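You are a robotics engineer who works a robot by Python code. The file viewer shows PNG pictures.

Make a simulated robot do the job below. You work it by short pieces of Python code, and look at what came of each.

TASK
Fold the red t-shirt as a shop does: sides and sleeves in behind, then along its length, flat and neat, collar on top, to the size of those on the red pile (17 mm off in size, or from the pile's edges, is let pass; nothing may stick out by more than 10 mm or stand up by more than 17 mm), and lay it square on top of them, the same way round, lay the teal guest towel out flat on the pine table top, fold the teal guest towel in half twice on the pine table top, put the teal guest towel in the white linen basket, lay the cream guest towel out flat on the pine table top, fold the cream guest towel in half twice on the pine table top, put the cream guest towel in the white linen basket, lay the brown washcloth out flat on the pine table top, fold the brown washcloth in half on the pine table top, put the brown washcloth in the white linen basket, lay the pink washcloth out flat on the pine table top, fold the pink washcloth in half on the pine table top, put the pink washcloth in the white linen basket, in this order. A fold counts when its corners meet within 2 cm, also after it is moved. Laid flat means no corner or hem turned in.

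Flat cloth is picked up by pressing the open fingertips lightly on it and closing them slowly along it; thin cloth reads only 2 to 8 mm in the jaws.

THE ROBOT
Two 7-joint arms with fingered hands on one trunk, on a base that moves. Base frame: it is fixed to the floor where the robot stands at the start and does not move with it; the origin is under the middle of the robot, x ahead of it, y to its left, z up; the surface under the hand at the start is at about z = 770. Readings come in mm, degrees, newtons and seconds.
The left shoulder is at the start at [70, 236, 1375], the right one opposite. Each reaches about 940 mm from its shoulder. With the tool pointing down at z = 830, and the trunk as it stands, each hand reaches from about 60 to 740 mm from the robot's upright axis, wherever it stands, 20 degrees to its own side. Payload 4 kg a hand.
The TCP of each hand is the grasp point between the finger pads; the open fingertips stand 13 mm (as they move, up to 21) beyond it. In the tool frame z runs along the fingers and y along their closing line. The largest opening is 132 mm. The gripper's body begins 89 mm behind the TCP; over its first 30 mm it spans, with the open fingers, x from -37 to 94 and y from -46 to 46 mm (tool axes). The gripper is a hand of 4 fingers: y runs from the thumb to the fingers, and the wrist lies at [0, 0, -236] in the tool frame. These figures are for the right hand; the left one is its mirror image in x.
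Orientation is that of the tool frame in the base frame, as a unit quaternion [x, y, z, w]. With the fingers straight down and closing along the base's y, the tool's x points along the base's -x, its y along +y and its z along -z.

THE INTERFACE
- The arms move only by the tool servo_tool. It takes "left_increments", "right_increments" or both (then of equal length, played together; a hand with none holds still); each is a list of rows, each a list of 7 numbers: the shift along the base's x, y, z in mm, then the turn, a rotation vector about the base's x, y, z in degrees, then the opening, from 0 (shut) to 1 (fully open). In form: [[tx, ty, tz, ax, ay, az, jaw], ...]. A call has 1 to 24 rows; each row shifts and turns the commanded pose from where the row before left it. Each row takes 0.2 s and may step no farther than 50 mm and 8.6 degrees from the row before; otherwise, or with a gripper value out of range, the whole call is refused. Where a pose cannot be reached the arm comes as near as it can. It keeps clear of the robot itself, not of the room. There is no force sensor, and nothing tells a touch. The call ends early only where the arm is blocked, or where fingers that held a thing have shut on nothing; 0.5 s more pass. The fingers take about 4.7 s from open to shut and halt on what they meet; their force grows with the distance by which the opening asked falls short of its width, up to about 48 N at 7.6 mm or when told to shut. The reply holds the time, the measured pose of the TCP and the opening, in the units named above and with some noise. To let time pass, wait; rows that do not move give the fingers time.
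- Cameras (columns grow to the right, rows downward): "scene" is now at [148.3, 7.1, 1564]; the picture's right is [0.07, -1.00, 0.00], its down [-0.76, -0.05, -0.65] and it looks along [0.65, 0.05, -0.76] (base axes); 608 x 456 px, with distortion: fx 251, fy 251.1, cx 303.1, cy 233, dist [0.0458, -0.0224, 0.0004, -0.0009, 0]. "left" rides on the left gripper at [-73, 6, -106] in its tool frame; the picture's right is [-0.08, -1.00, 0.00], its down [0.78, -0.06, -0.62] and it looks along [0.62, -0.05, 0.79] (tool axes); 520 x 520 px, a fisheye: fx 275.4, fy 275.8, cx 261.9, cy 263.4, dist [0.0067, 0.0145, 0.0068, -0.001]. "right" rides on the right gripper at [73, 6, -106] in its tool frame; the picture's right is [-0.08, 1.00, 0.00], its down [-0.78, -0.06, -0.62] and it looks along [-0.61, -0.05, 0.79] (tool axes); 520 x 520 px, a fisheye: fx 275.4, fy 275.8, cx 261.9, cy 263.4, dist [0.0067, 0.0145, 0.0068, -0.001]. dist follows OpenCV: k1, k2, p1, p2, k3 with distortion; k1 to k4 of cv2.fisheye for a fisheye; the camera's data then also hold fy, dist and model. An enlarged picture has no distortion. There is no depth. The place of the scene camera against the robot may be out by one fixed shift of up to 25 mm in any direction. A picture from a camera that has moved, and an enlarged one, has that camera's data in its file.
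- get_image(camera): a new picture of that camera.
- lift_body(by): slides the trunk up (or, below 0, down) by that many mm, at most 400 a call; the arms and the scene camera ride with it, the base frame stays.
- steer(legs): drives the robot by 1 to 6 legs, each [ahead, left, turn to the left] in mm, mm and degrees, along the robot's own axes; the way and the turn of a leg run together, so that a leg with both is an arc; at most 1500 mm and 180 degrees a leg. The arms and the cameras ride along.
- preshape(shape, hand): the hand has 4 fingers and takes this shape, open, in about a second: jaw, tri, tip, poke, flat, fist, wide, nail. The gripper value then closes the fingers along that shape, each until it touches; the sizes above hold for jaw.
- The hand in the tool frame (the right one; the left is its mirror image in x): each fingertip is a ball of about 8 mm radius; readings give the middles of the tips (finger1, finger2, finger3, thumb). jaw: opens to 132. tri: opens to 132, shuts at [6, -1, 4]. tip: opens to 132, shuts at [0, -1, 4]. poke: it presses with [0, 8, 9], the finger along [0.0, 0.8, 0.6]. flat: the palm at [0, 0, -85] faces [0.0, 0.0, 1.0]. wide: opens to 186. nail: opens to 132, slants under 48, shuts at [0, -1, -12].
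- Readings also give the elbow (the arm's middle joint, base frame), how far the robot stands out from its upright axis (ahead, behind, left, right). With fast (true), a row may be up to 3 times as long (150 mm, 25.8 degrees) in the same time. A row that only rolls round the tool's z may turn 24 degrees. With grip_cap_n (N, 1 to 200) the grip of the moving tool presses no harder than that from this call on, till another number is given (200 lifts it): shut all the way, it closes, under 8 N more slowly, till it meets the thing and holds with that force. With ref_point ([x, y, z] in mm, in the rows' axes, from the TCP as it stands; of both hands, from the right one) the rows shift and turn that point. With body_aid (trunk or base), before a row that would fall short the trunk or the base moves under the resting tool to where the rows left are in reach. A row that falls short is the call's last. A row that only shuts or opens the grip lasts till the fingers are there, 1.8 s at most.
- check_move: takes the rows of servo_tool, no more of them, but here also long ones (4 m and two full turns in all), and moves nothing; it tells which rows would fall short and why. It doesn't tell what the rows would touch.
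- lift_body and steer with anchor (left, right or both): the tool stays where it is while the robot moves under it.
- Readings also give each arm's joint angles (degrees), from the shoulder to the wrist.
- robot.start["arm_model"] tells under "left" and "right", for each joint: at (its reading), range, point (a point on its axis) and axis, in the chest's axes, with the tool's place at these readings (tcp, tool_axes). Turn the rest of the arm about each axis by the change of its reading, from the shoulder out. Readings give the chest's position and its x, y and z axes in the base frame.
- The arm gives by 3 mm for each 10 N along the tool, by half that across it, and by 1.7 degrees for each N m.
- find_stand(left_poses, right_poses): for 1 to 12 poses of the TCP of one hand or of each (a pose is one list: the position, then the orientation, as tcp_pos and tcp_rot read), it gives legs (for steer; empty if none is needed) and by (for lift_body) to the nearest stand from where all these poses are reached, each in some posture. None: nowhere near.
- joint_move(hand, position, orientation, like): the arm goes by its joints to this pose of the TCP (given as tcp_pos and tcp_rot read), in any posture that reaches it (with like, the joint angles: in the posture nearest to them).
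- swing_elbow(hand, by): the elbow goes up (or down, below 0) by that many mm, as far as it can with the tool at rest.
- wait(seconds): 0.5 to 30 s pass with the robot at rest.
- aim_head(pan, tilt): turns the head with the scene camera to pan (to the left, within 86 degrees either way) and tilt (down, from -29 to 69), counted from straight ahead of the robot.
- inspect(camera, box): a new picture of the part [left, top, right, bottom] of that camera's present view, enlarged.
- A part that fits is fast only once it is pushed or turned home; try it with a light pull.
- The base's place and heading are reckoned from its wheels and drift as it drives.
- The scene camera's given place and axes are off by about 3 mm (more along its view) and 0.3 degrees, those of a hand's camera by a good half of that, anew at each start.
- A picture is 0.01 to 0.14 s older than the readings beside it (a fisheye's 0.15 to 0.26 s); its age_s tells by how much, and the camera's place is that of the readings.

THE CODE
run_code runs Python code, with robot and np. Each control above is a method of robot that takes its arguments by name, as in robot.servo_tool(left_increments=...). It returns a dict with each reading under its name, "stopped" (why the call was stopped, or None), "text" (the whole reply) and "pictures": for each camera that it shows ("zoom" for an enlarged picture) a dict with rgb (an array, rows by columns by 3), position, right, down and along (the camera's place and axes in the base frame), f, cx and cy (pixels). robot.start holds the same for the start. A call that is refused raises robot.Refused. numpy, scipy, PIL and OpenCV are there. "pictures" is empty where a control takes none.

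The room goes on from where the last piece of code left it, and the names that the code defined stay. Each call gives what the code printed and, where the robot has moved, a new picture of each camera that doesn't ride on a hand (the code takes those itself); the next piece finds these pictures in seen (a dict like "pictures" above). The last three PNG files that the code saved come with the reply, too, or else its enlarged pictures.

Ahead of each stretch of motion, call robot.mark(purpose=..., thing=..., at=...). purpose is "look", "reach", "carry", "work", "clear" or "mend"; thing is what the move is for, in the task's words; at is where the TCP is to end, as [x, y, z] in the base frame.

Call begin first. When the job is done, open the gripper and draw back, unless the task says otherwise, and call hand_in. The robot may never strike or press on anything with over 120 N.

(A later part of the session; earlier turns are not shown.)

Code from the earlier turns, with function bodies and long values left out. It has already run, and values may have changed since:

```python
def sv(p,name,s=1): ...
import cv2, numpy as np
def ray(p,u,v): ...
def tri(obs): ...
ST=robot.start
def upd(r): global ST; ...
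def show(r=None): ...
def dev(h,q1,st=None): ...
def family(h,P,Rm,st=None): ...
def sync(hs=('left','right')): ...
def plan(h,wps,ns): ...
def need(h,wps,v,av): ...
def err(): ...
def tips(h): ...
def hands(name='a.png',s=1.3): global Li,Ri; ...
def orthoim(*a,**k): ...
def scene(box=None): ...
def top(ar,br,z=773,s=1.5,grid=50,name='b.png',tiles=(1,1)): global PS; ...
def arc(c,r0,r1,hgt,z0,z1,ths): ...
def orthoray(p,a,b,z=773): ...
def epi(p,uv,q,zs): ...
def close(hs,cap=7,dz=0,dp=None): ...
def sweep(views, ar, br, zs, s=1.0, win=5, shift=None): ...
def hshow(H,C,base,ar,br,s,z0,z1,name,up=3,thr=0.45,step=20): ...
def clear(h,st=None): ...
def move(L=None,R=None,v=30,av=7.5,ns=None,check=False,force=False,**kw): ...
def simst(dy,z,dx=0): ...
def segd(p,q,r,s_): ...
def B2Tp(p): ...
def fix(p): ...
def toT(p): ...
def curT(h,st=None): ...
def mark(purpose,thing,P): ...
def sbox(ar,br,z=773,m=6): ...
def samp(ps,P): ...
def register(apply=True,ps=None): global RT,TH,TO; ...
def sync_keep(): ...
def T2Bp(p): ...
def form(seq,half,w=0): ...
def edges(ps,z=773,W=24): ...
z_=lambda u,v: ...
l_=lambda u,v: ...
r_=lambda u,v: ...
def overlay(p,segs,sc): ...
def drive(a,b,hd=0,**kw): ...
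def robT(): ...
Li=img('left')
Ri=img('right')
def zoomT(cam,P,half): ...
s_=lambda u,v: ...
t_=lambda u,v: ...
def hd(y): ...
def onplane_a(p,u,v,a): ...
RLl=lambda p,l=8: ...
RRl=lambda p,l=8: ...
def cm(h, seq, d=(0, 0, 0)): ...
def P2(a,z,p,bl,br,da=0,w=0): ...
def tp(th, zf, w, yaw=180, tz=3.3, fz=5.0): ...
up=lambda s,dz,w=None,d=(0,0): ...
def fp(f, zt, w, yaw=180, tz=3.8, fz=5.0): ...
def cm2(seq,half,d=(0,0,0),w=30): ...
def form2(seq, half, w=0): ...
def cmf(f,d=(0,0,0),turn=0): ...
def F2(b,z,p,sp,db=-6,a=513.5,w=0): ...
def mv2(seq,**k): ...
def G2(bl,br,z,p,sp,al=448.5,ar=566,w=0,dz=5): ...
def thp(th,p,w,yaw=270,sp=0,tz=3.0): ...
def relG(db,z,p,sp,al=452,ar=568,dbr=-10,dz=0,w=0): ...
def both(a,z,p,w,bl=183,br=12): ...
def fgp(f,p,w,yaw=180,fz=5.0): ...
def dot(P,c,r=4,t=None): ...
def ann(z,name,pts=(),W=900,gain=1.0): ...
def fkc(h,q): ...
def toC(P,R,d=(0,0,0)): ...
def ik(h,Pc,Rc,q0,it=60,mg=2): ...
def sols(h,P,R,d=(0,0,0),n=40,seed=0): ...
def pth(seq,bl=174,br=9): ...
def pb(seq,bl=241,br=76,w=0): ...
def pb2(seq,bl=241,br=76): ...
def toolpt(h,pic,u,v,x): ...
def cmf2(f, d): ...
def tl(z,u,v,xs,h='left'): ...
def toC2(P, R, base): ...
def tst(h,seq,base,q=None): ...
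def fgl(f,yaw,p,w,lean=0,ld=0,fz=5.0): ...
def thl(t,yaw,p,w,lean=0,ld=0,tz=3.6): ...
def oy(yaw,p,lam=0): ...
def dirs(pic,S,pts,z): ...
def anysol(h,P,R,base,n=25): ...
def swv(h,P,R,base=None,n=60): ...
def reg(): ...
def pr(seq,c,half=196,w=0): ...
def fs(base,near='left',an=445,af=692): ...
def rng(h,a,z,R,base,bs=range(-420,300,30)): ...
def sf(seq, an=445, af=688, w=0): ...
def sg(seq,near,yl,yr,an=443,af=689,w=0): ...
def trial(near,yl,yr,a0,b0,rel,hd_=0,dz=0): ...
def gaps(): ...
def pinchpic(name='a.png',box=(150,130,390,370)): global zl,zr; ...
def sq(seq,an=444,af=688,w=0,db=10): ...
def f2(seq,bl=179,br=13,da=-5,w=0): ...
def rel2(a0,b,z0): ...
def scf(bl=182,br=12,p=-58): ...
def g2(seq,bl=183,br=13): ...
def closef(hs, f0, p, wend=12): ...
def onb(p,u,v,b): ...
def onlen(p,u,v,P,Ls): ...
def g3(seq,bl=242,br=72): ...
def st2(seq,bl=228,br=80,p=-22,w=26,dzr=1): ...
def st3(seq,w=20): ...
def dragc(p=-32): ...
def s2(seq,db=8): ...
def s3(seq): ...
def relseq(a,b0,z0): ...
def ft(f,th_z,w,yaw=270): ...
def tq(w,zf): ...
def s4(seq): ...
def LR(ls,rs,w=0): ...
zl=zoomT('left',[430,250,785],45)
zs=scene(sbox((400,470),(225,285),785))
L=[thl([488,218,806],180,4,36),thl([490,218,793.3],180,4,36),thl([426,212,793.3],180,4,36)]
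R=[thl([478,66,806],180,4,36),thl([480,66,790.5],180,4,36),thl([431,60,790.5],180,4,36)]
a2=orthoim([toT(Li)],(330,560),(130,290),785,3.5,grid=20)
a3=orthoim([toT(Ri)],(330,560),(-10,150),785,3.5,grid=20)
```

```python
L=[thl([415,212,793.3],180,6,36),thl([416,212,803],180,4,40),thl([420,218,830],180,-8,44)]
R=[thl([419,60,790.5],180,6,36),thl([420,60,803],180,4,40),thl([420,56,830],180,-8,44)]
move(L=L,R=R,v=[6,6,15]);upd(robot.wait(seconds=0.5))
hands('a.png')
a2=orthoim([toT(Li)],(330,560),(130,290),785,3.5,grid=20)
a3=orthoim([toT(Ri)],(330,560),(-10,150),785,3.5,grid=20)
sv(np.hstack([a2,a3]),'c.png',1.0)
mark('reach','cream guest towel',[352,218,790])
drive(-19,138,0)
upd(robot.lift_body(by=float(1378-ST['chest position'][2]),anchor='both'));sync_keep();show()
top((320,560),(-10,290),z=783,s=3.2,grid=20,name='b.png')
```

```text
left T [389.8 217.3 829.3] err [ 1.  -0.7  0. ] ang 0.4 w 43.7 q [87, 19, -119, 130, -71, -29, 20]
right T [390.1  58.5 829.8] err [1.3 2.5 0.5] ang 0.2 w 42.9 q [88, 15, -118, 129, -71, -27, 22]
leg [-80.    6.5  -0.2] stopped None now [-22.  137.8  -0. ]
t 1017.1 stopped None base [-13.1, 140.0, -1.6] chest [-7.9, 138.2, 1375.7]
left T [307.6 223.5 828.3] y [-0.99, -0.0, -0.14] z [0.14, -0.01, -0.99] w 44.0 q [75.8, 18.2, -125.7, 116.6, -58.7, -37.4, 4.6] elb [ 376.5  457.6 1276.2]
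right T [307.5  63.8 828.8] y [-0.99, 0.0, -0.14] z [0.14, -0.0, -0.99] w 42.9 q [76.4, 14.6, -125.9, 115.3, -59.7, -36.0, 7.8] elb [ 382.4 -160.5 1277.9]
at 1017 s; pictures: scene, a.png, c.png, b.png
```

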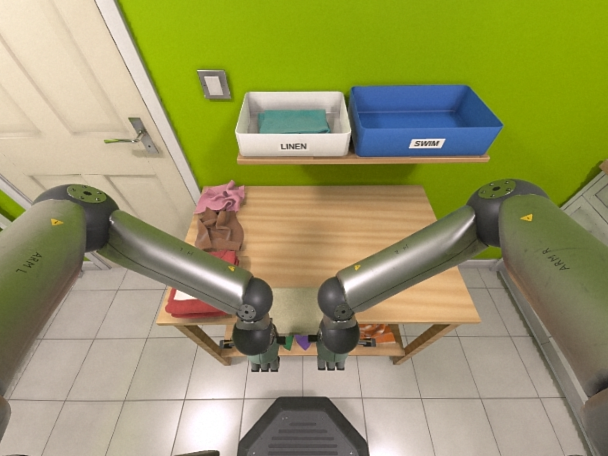

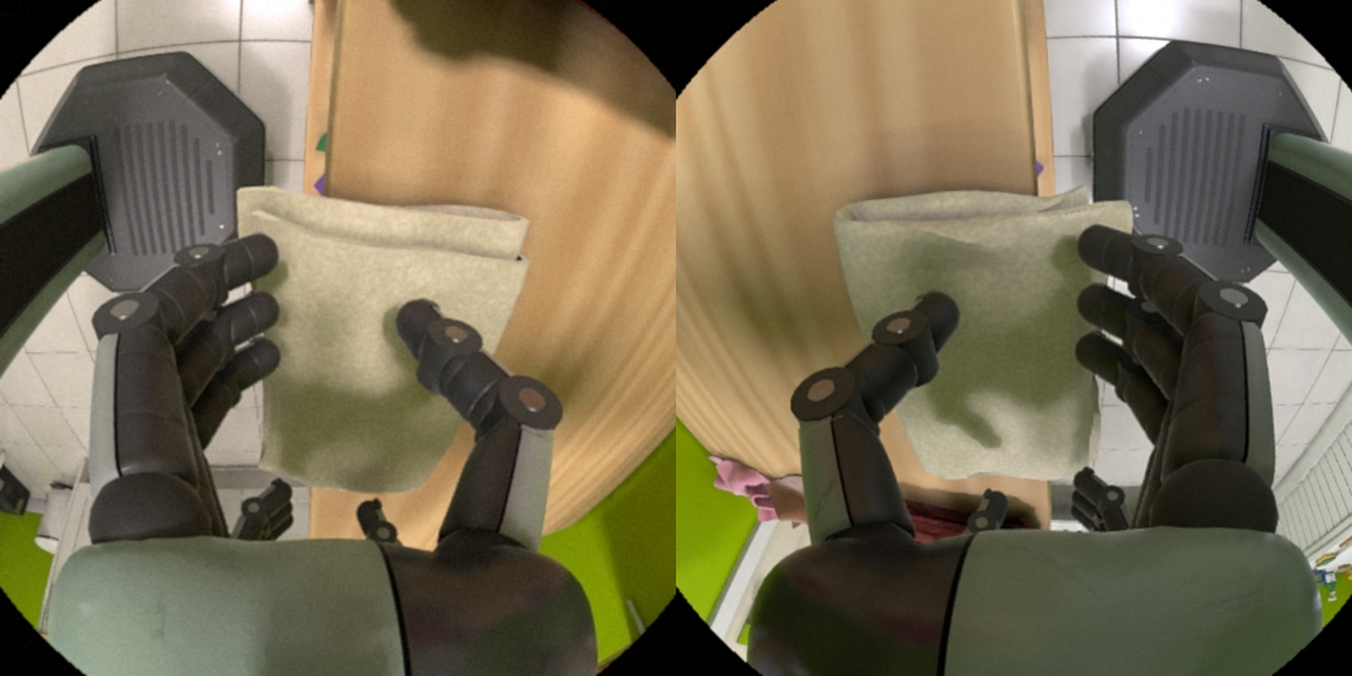

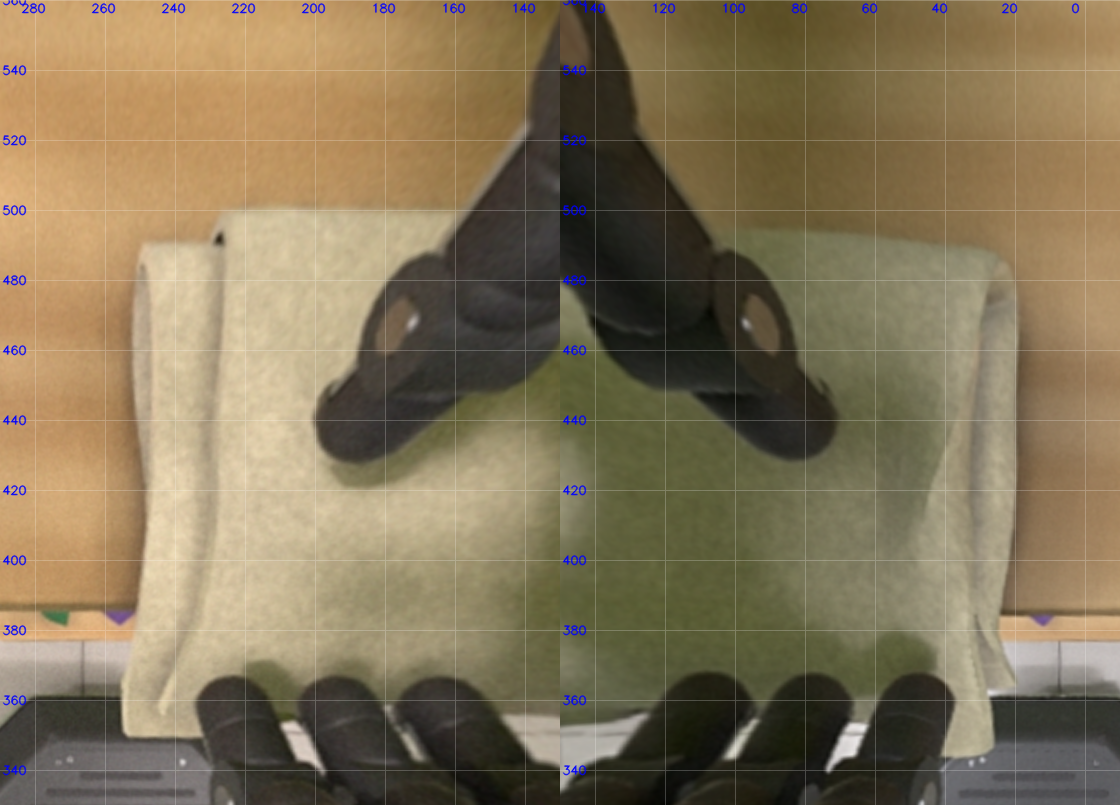

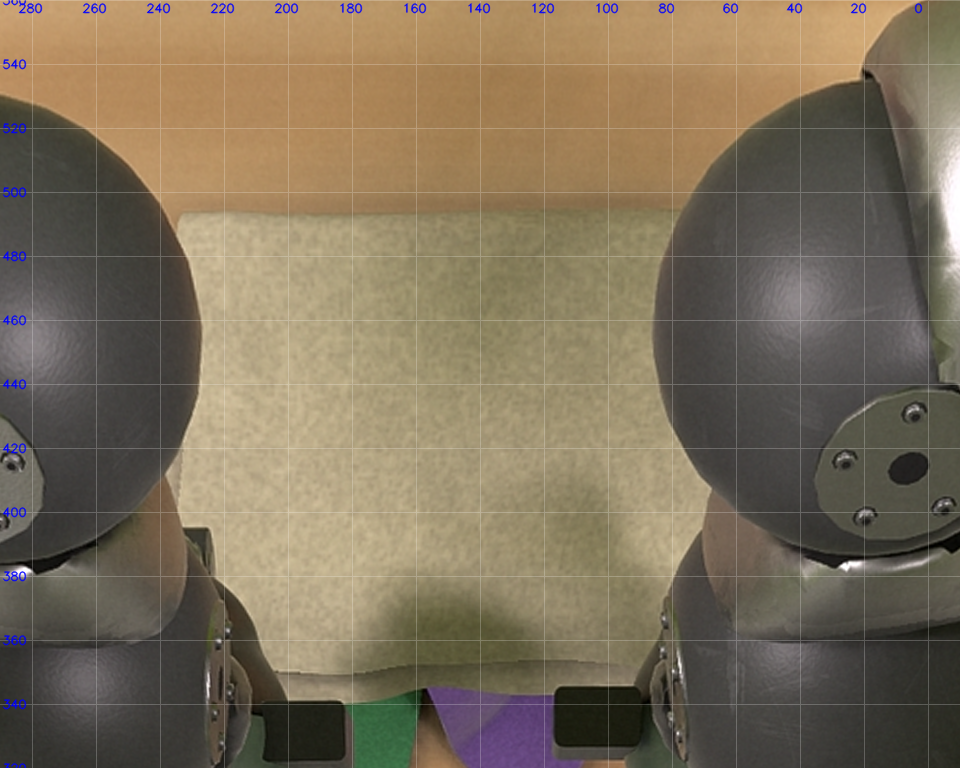

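```python
bl,br=219,55
s=g2([(305,800,-26,44,12),(318,768,-45,44,14),(328,747,-56,44,8),(345,745,-58,44,3)],bl,br)
print(cmf(s))
mark('reach','cream guest towel',s['L'][-1][0])
move(**s,v=16);upd(robot.wait(seconds=0.5));print(tips('left'),tips('right'))
hands('a.png')
zl=zoomT('left',[362,250,780],50);zr=zoomT('right',[362,30,780],50)
sv(np.hstack([(255*(z['rgb']/255.)**(1/1.3)).astype(np.uint8) for z in(zl,zr)]),'b.png',1.3)
```

```text
ok
left T [356.9 222.  774.3] err [ 0.2 -0.   1.2] ang 0.3 w 44.0 q [52, 4, -139, 92, -59, -99, 18]
right T [356.5  52.6 773.1] err [-0.1  0.6  1. ] ang 0.3 w 42.9 q [51, 4, -139, 91, -63, -99, 21]
[[345.7 245.1 746.3]
 [346.  222.2 745.4]
 [345.5 199.  746.1]
 [378.7 221.4 799.4]] [[345.4  29.3 745.2]
 [345.1  53.  744.7]
 [344.8  75.6 744.3]
 [377.3  52.7 797.3]]
at 1020 s; pictures: scene, a.png, b.png
```

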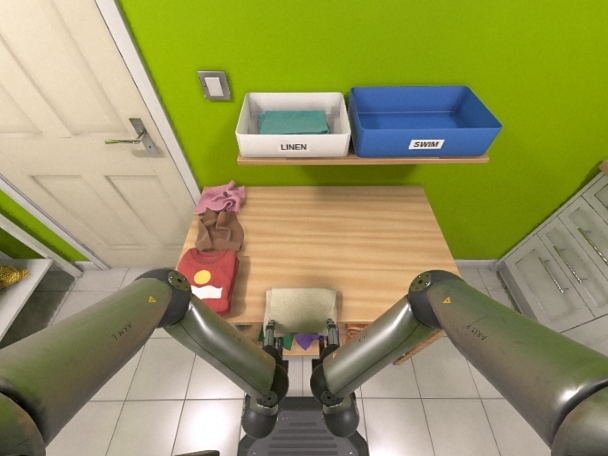

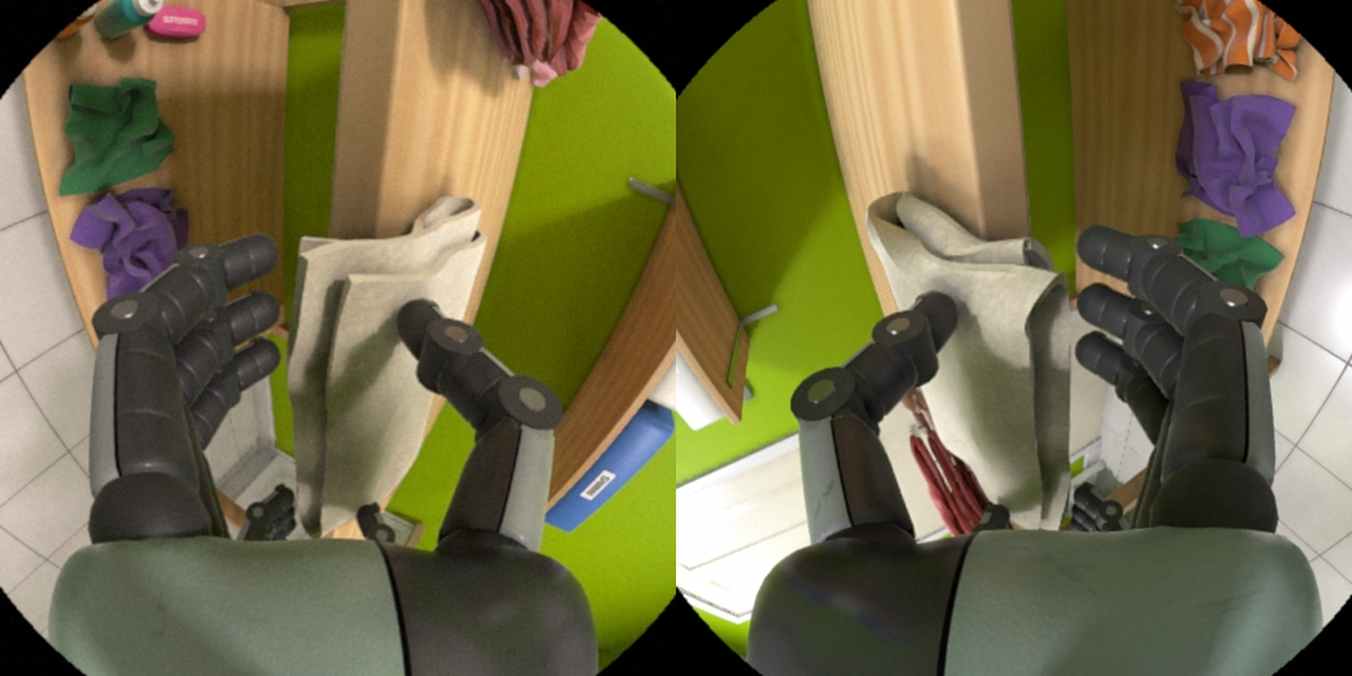

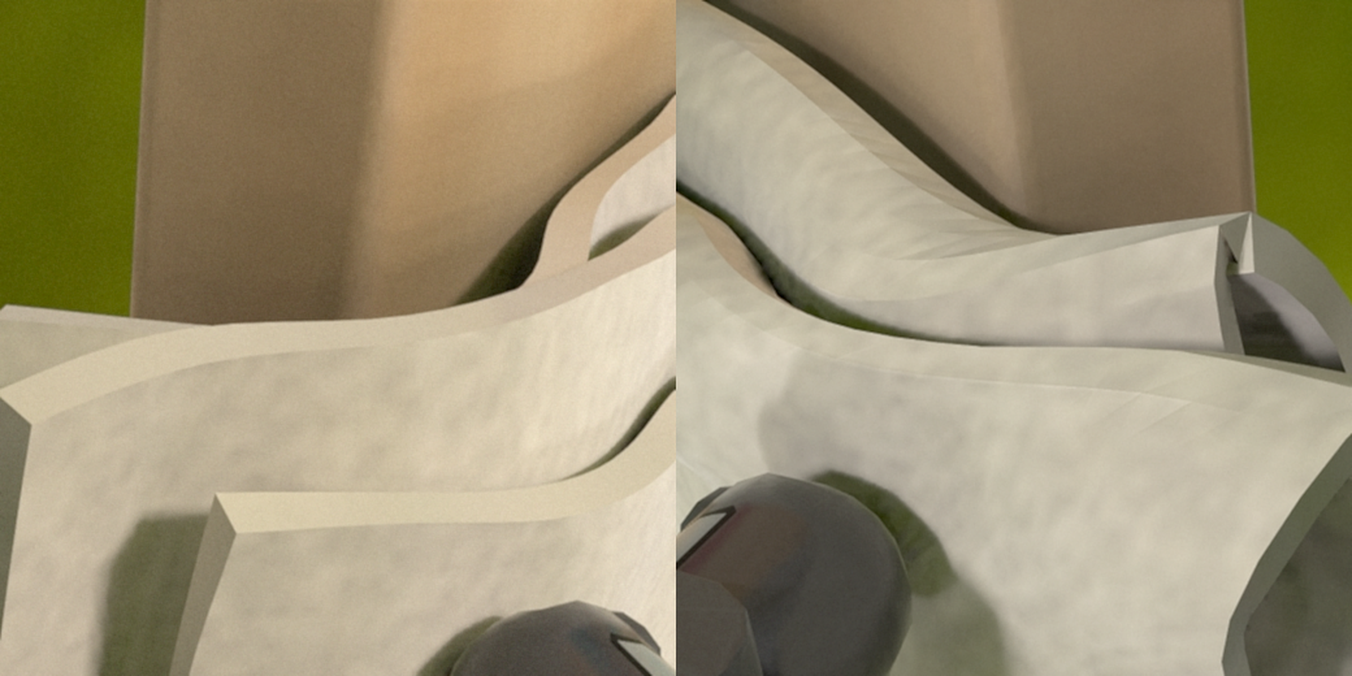

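```python
def onA(p,u,v,a):
    d=ray(p,u,v);o=np.array(p['position']);return o+d*(a-o[0])/d[0]
print(zl['position'],zr['position'])
for a in(360,365,370):
    print(a,'R bottom',onA(zr,(1250-676)/1.3,215/1.3,a).round(1),onA(zr,(1345-676)/1.3,340/1.3,a).round(1),'L c2',onA(zl,8/1.3,308/1.3,a).round(1))
for a in(346,350,355): print(a,'c3',onA(zl,10/1.3,405/1.3,a).round(1))
for a in(355,360): print(a,'c4',onA(zl,226/1.3,512/1.3,a).round(1))
zl=zoomT('left',[352,245,772],45);ann(zl,'a.png',gain=1.3)
```

```text
[264.  294.6 825.7] [263.5 -21.6 824.2]
360 R bottom [360.   23.9 762.8] [360.   35.7 755. ] L c2 [360.  248.  754.9]
365 R bottom [365.   26.2 759.6] [365.   38.7 751.4] L c2 [365.  245.5 751.2]
370 R bottom [370.   28.6 756.4] [370.   41.6 747.8] L c2 [370.  243.1 747.5]
346 c3 [346.  248.4 765.5]
350 c3 [350.  246.1 762.5]
355 c3 [355.  243.3 758.9]
355 c4 [355.  241.  777.2]
360 c4 [360.  238.1 774.5]
at 1020 s; pictures: a.png
```

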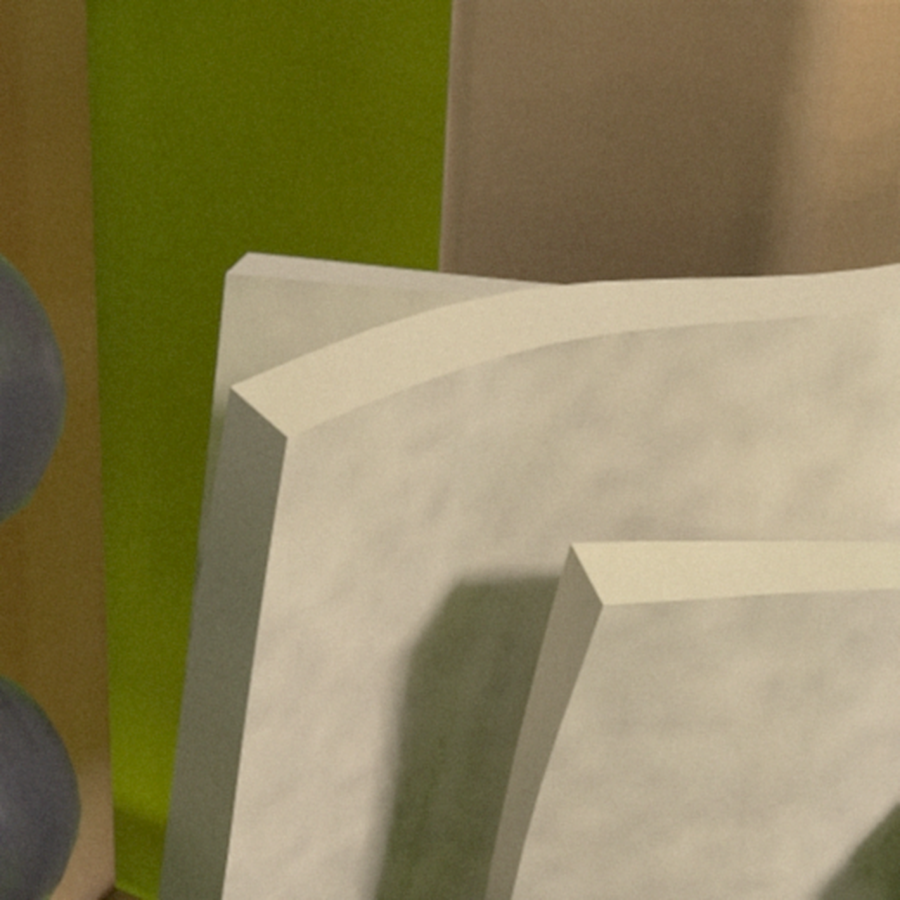

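```python
bl,br=217,55
s=g2([(347,737,-58,56,2),(375,738,-58,55),(378,752,-58,46),(378,767,-58,34),(378,773,-58,24)],bl,br)
print(cmf(s))
mark('reach','cream guest towel',s['L'][-1][0])
move(**s,v=8)
closef(['left','right'],dict(left=[378,bl,774],right=[378,br,773]),-58)
print(tips('left'),tips('right'))
hands('a.png');pinchpic('b.png')
```

```text
ok
left T [384.4 216.9 792.4] err [ 0.1 -0.1 -0.2] ang 0.2 w 26.3 q [56, 5, -138, 94, -60, -96, 18]
right T [384.3  55.6 791.6] err [-0.1  0.6 -0. ] ang 0.2 w 25.9 q [55, 5, -137, 94, -64, -96, 21]
left T [381.4 216.6 788.8] err [ 0.3 -0.4  0.3] ang 0.3 w 15.2 q [55, 5, -138, 94, -60, -96, 18]
right T [381.3  55.5 788. ] err [0.1 0.5 0.5] ang 0.2 w 15.2 q [55, 4, -138, 93, -63, -96, 21]
[np.float64(11.9), np.float64(12.8)] None
[[378.5 239.8 773.5]
 [377.  216.7 773.6]
 [378.1 194.3 772.9]
 [389.6 217.  798.6]] [[377.8  32.1 774.5]
 [377.7  55.6 772. ]
 [379.   78.4 775.5]
 [389.7  55.3 798.5]]
at 1027 s; pictures: scene, a.png, b.png
```

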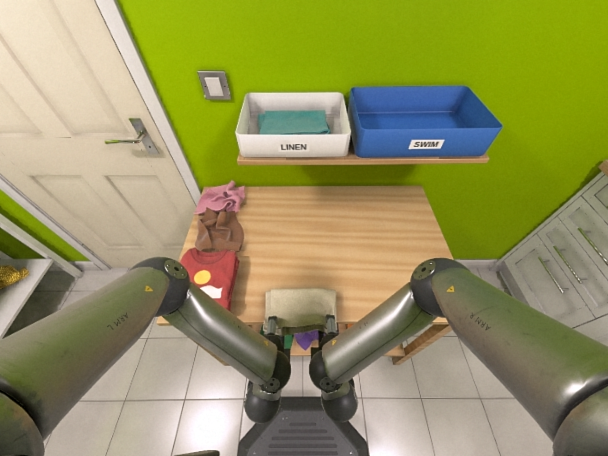

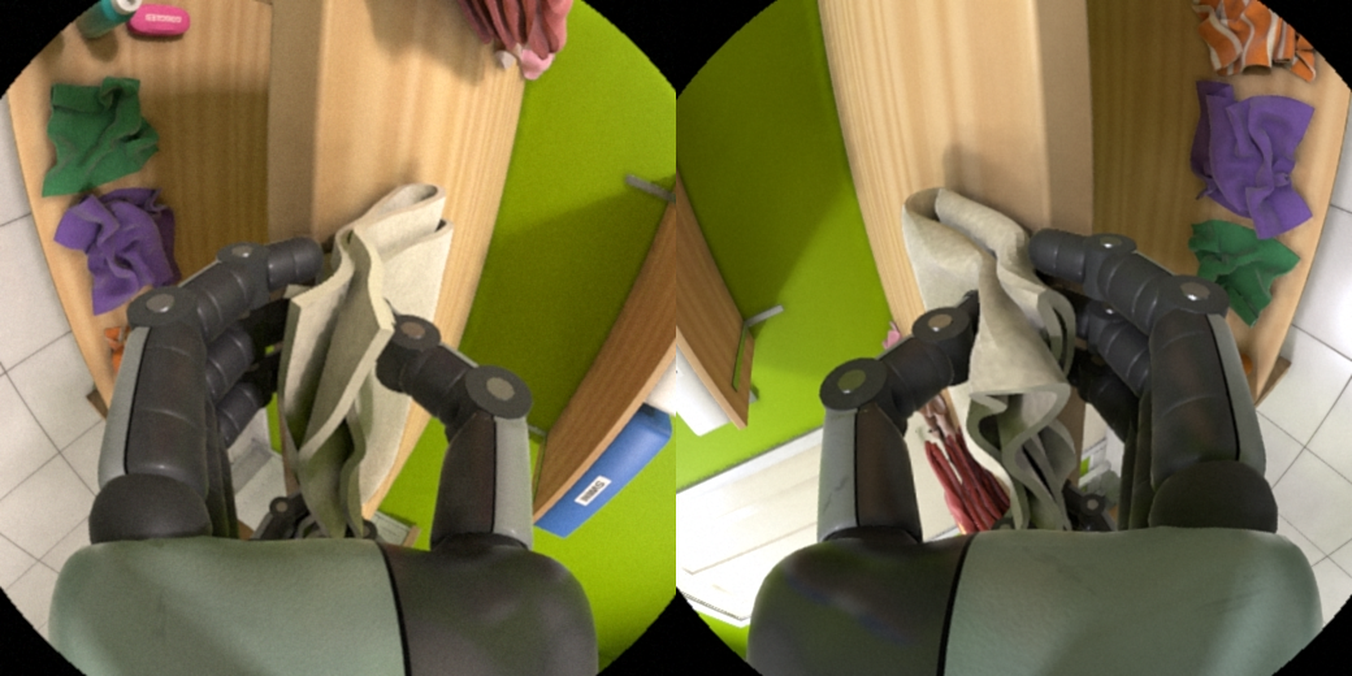

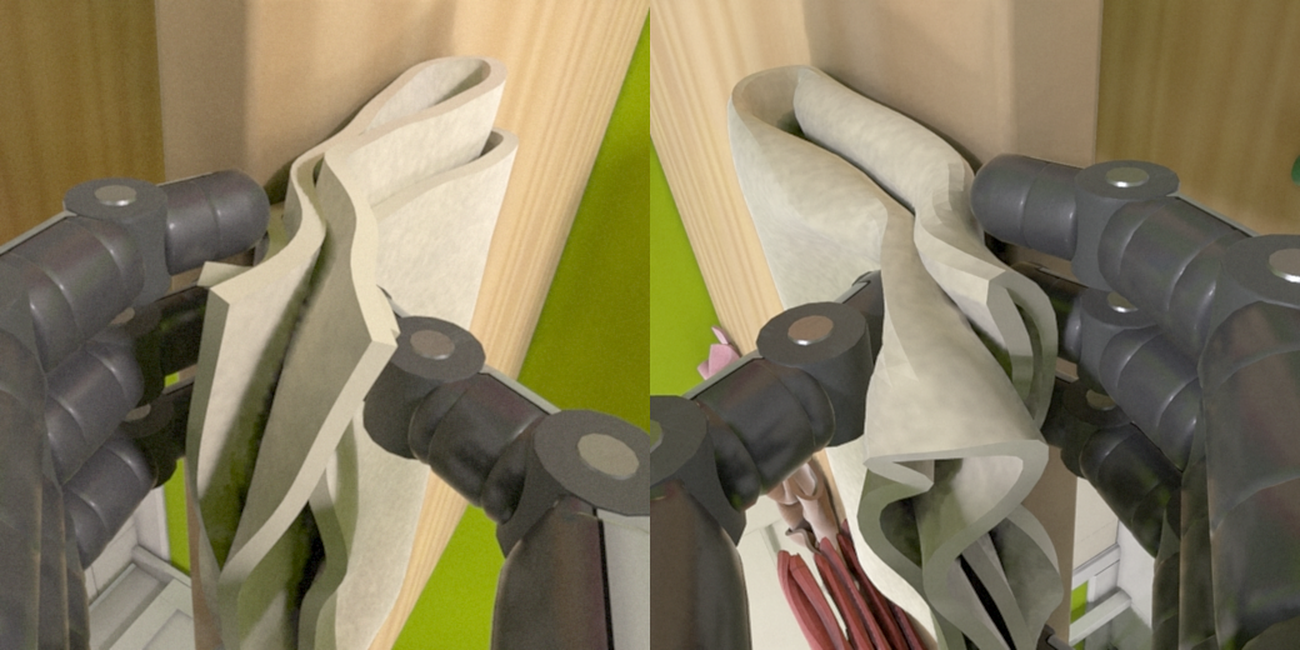

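```python
mark('carry','cream guest towel',[857,240,1146])
move(**pb([(383,797,-58),(388,812,-56)],217,55),v=8);print(gaps())
upd(robot.lift_body(by=77.0));sync_keep();print(gaps())
move(**pb([(425,925,-48),(475,955,-42),(540,985,-36)],218,56),v=20);print(gaps())
drive(62,157,0);show();print(gaps())
hands('a.png')
z=scene(sbox((750,1020),(-10,330),1130));ann(z,'b.png')
```

```text
left T [388.6 216.9 812. ] err [ 0.6 -0.1 -0. ] ang 0.5 w 15.2 q [57, 9, -133, 100, -62, -96, 14]
right T [387.4  55.7 811.5] err [-0.6  0.7 -0.5] ang 0.1 w 12.9 q [57, 9, -132, 99, -66, -96, 18]
[np.float64(11.9), np.float64(12.8)]
[np.float64(11.9), np.float64(12.8)]
left T [540.5 217.2 985.6] err [ 0.5 -0.8  0.6] ang 0.2 w 12.9 q [85, 20, -123, 104, -50, -48, -11]
right T [540.   55.5 986.2] err [ 0.  -0.5  1.2] ang 0.2 w 9.6 q [86, 18, -124, 104, -50, -48, -10]
[np.float64(11.9), np.float64(12.5)]
leg [83.8 19.2  0. ] stopped None now [ 60.6 155.9   0.1]
t 1035.1 stopped None base [69.8, 155.8, -1.5] chest [79.9, 155.1, 1455.0]
left T [624.4 238.4 984.7] y [-0.81, -0.01, -0.58] z [0.58, 0.0, -0.81] w 12.9 q [85.0, 19.5, -122.7, 104.1, -50.6, -48.1, -11.2] elb [ 469.9  485.1 1409. ]
right T [625.1  76.7 985.3] y [-0.81, -0.0, -0.59] z [0.59, -0.0, -0.81] w 9.2 q [86.1, 18.4, -124.3, 104.2, -50.5, -47.6, -9.6] elb [ 474.5 -162.1 1415. ]
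[np.float64(11.9), np.float64(11.0)]
at 1036 s; pictures: scene, a.png, b.png
```

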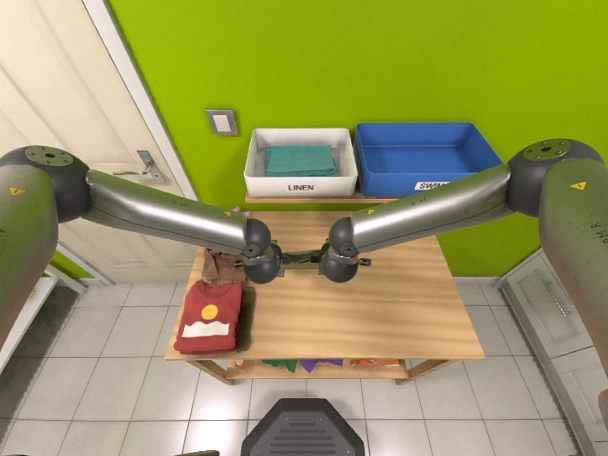

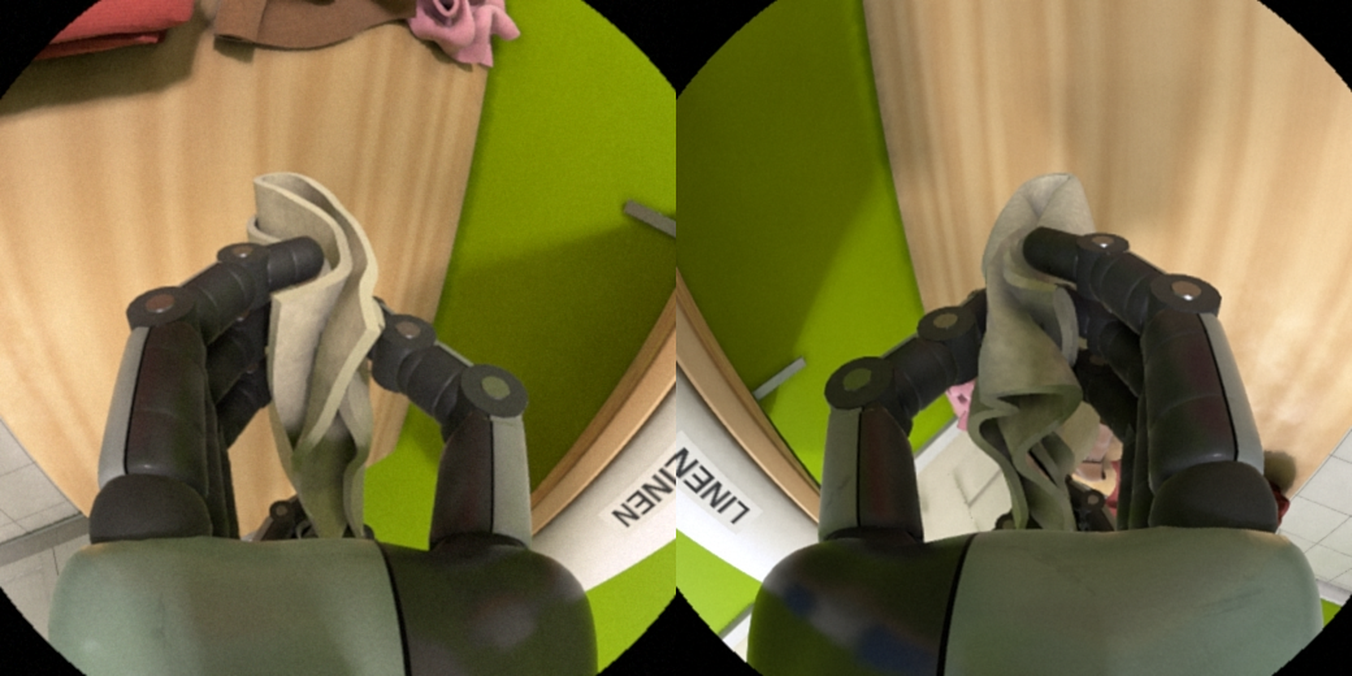

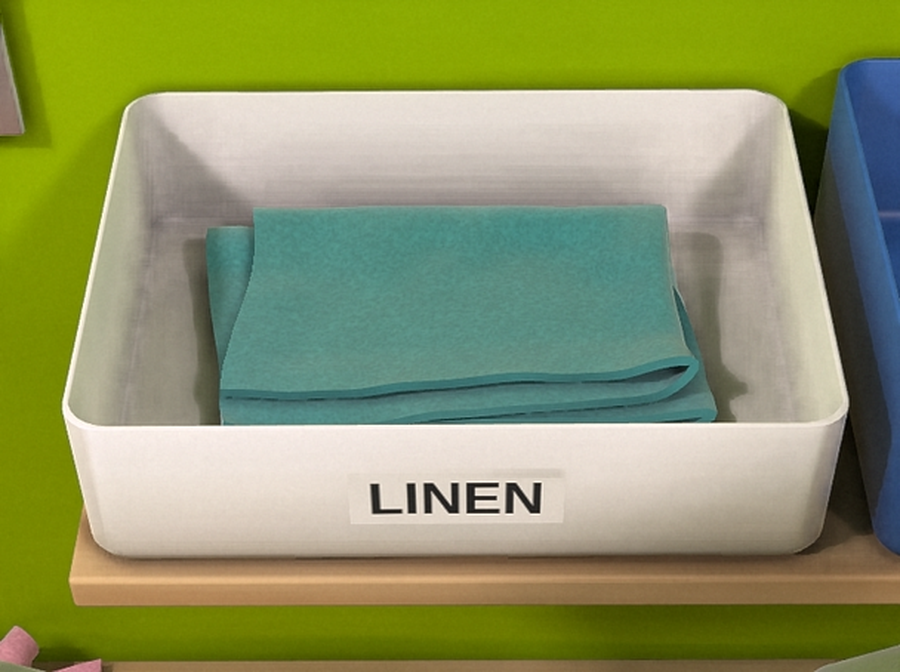

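```python
s=pb([(630,1150,-40),(642,1275,-46),(700,1312,-48),(870,1310,-44),(930,1285,-38),(944,1252,-34)],240,78)
print(cmf(s))
move(**s,v=26);upd(robot.wait(seconds=1.0));print(gaps())
hands('a.png')
z=scene(sbox((750,1020),(-10,330),1150));ann(z,'b.png',[([a,b,1120],'red',str(a)) for a in(900,930,960,990) for b in(160,275)])
print(toT(Li)['position'],toT(Ri)['position'])
```

```text
ok
left T [ 946.9  238.7 1251.5] err [ 2.9 -1.3 -0.5] ang 0.0 w 12.9 q [81, -5, -26, 22, -36, -62, -126]
right T [ 943.4   76.9 1252.3] err [-0.6 -1.1  0.3] ang 0.4 w 9.2 q [80, -4, -26, 26, -39, -64, -122]
[np.float64(11.5), np.float64(12.4)]
[ 883.   312.1 1336.3] [ 878.6    2.9 1336.9]
at 1050 s; pictures: scene, a.png, b.png
```

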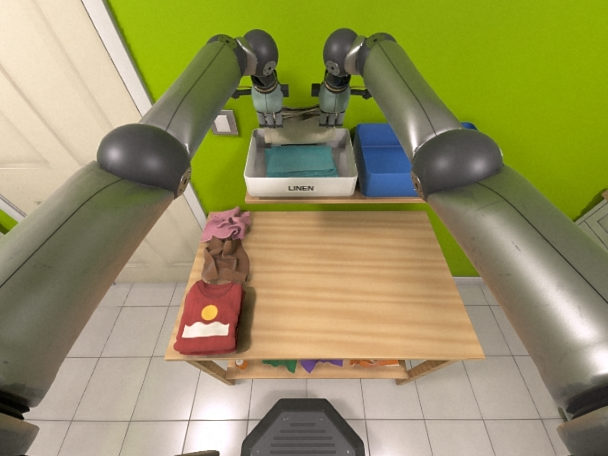

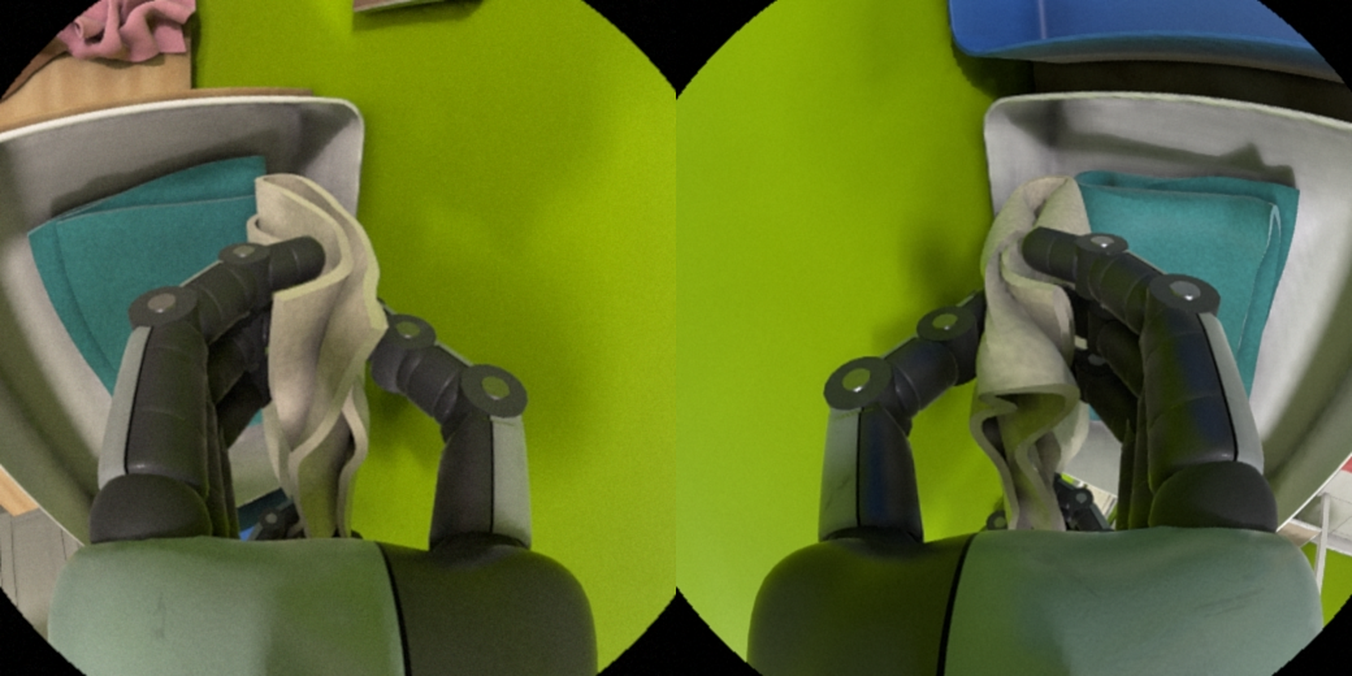

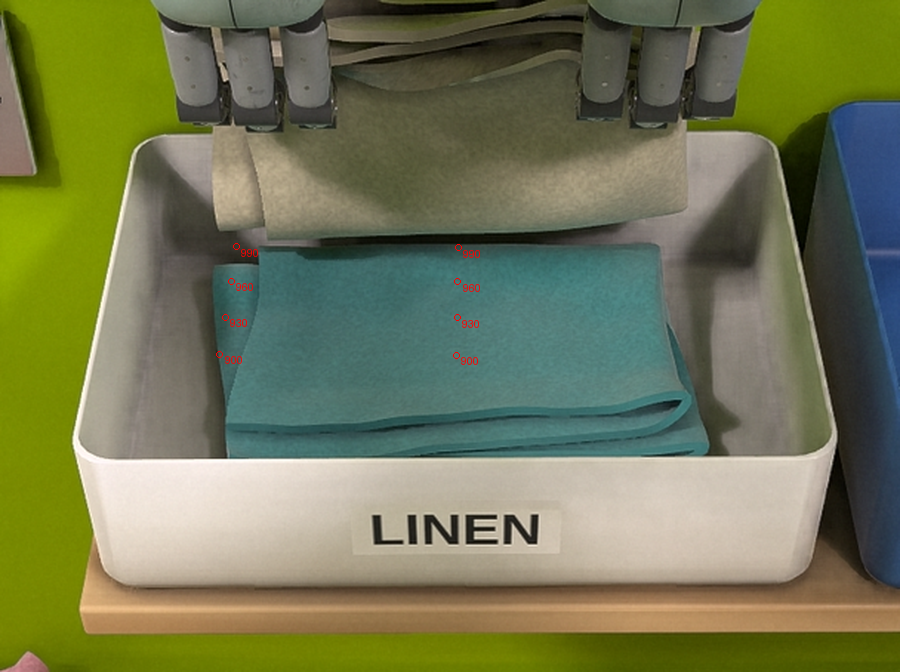

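```python
S=900/z['rgb'].shape[1]
Lt,Rt=toT(Li),toT(Ri)
print('inner fold left',tri([(z,218/S,230/S),(Lt,258/1.3,180/1.3)]))
print('outer fold left',tri([(z,268/S,240/S),(Lt,250/1.3,220/1.3)]))
print('right',tri([(z,686/S,208/S),(Rt,(1072-676)/1.3,178/1.3)]))
print('teal outer fold left',tri([(z,260/S,247/S),(Lt,258/1.3,194/1.3)]))
print('teal inner fold left',tri([(z,215/S,265/S),(Lt,264/1.3,156/1.3)]))
print('teal c4',tri([(z,228/S,426/S),(Lt,55/1.3,219/1.3)]))
print('teal right near top',tri([(z,694/S,398/S),(Rt,(1276-676)/1.3,204/1.3)]))
print('teal far right',tri([(z,658/S,245/S),(Rt,(1085-676)/1.3,188/1.3)]))
```

```text
inner fold left (array([ 953.4,  273.3, 1155.7]), array([4., 4.]))
outer fold left (array([ 949.6,  249.6, 1152.8]), array([3.4, 3.4]))
right (array([ 967.6,   47.3, 1157.1]), array([0.1, 0.1]))
teal outer fold left (array([ 961.6,  257.8, 1139.1]), array([0.9, 0.9]))
teal inner fold left (array([ 970.5,  280.6, 1124.1]), array([3.5, 3.5]))
teal c4 (array([ 844.4,  264.2, 1122.1]), array([1.5, 1.5]))
teal right near top (array([ 857.9,   48.4, 1127.8]), array([0.3, 0.3]))
teal far right (array([ 970. ,   58.7, 1134.7]), array([0.4, 0.4]))
at 1050 s; pictures: none, as the robot has not moved
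```

```python
s=pb([(938,1239,-33),(921,1232,-32),(902,1221,-30),(885,1206,-29),(871,1189,-28),(861,1171,-27),(856,1158,-26),(854,1152,-26)],240,77)
print(cmf(s))
move(**s,v=9);upd(robot.wait(seconds=0.6));print(gaps(),tips('left'),tips('right'))
hands('a.png')
z=scene(sbox((750,1020),(-10,330),1150));ann(z,'b.png')
```

```text
ok
left T [ 853.6  240.2 1151.1] err [-0.4  0.2 -0.9] ang 0.3 w 12.9 q [61, 0, -20, 51, -59, -77, -106]
right T [ 850.4   76.6 1152.6] err [-3.6 -0.4  0.6] ang 0.3 w 9.2 q [61, 0, -21, 51, -61, -77, -102]
[np.float64(12.0), np.float64(12.6)] [[ 843.   262.7 1140.6]
 [ 841.1  240.7 1138.5]
 [ 842.7  217.7 1139.5]
 [ 864.8  240.1 1153.9]] [[ 842.5   53.  1143. ]
 [ 838.8   76.6 1139.7]
 [ 840.8   99.9 1142.1]
 [ 862.5   77.  1156.4]]
at 1055 s; pictures: scene, a.png, b.png
```

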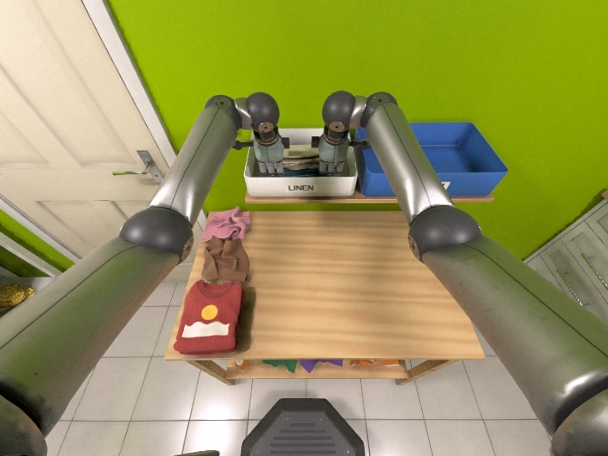

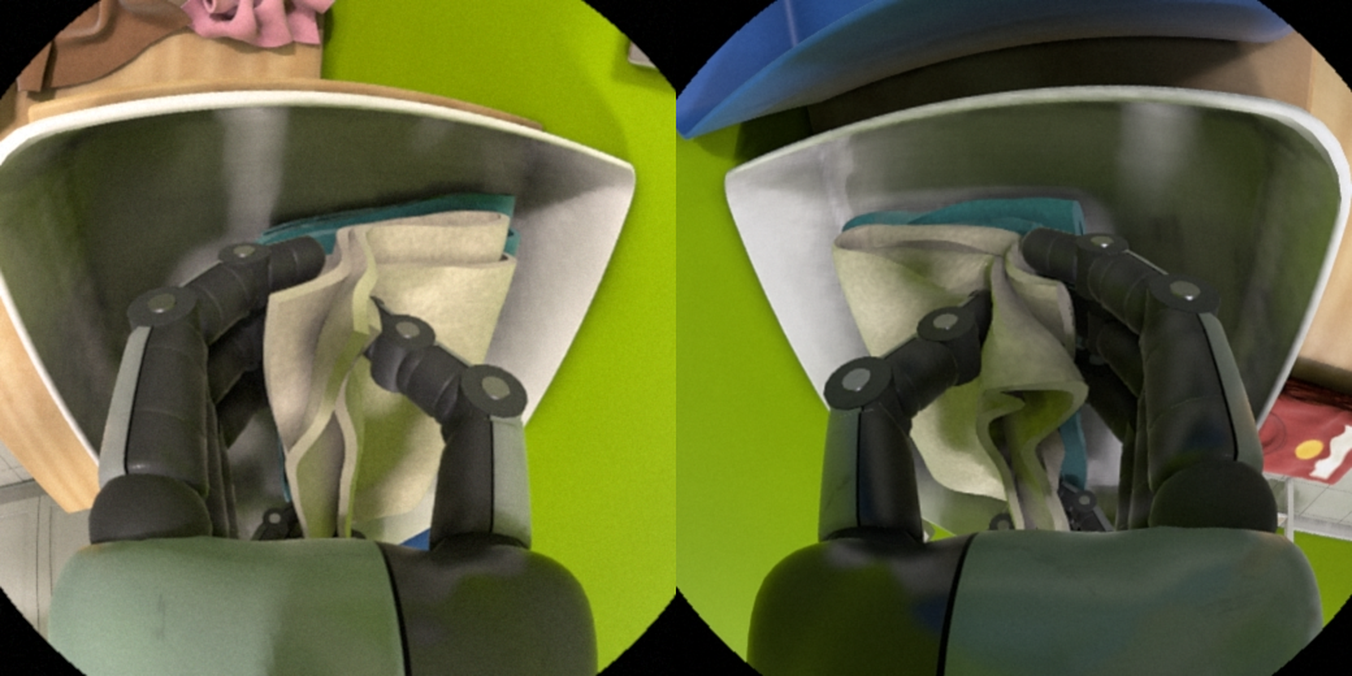

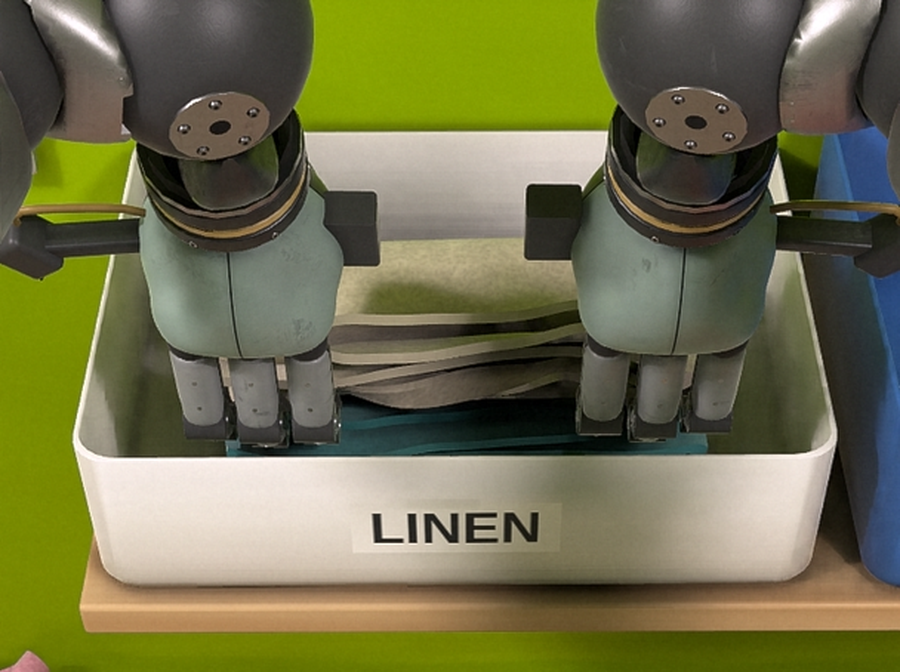

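```python
mark('clear','cream guest towel',[843,240,1195])
s=g2([(839,1140,-22,20),(829,1141,-16,32),(820,1145,-12,36)],240,77)
print(cmf(s))
move(**s,v=7);upd(robot.wait(seconds=0.6));print(tips('left'),tips('right'))
hands('a.png')
z=scene(sbox((750,1020),(-10,330),1150));ann(z,'b.png')
```

```text
ok
left T [ 843.6  239.4 1155. ] err [-0.8 -0.6 -0.3] ang 0.2 w 34.8 q [75, -6, -12, 22, -55, -80, -115]
right T [ 844.3   77.8 1155.1] err [-0.1  0.8  0.8] ang 0.2 w 34.8 q [75, -6, -13, 21, -55, -79, -114]
[[ 820.2  261.8 1144.2]
 [ 819.4  240.7 1145.1]
 [ 819.8  216.8 1144.4]
 [ 871.4  239.6 1156.6]] [[ 819.8   54.2 1143.2]
 [ 819.9   76.8 1144.9]
 [ 819.8  100.4 1144. ]
 [ 872.2   78.1 1157.3]]
at 1059 s; pictures: scene, a.png, b.png
```

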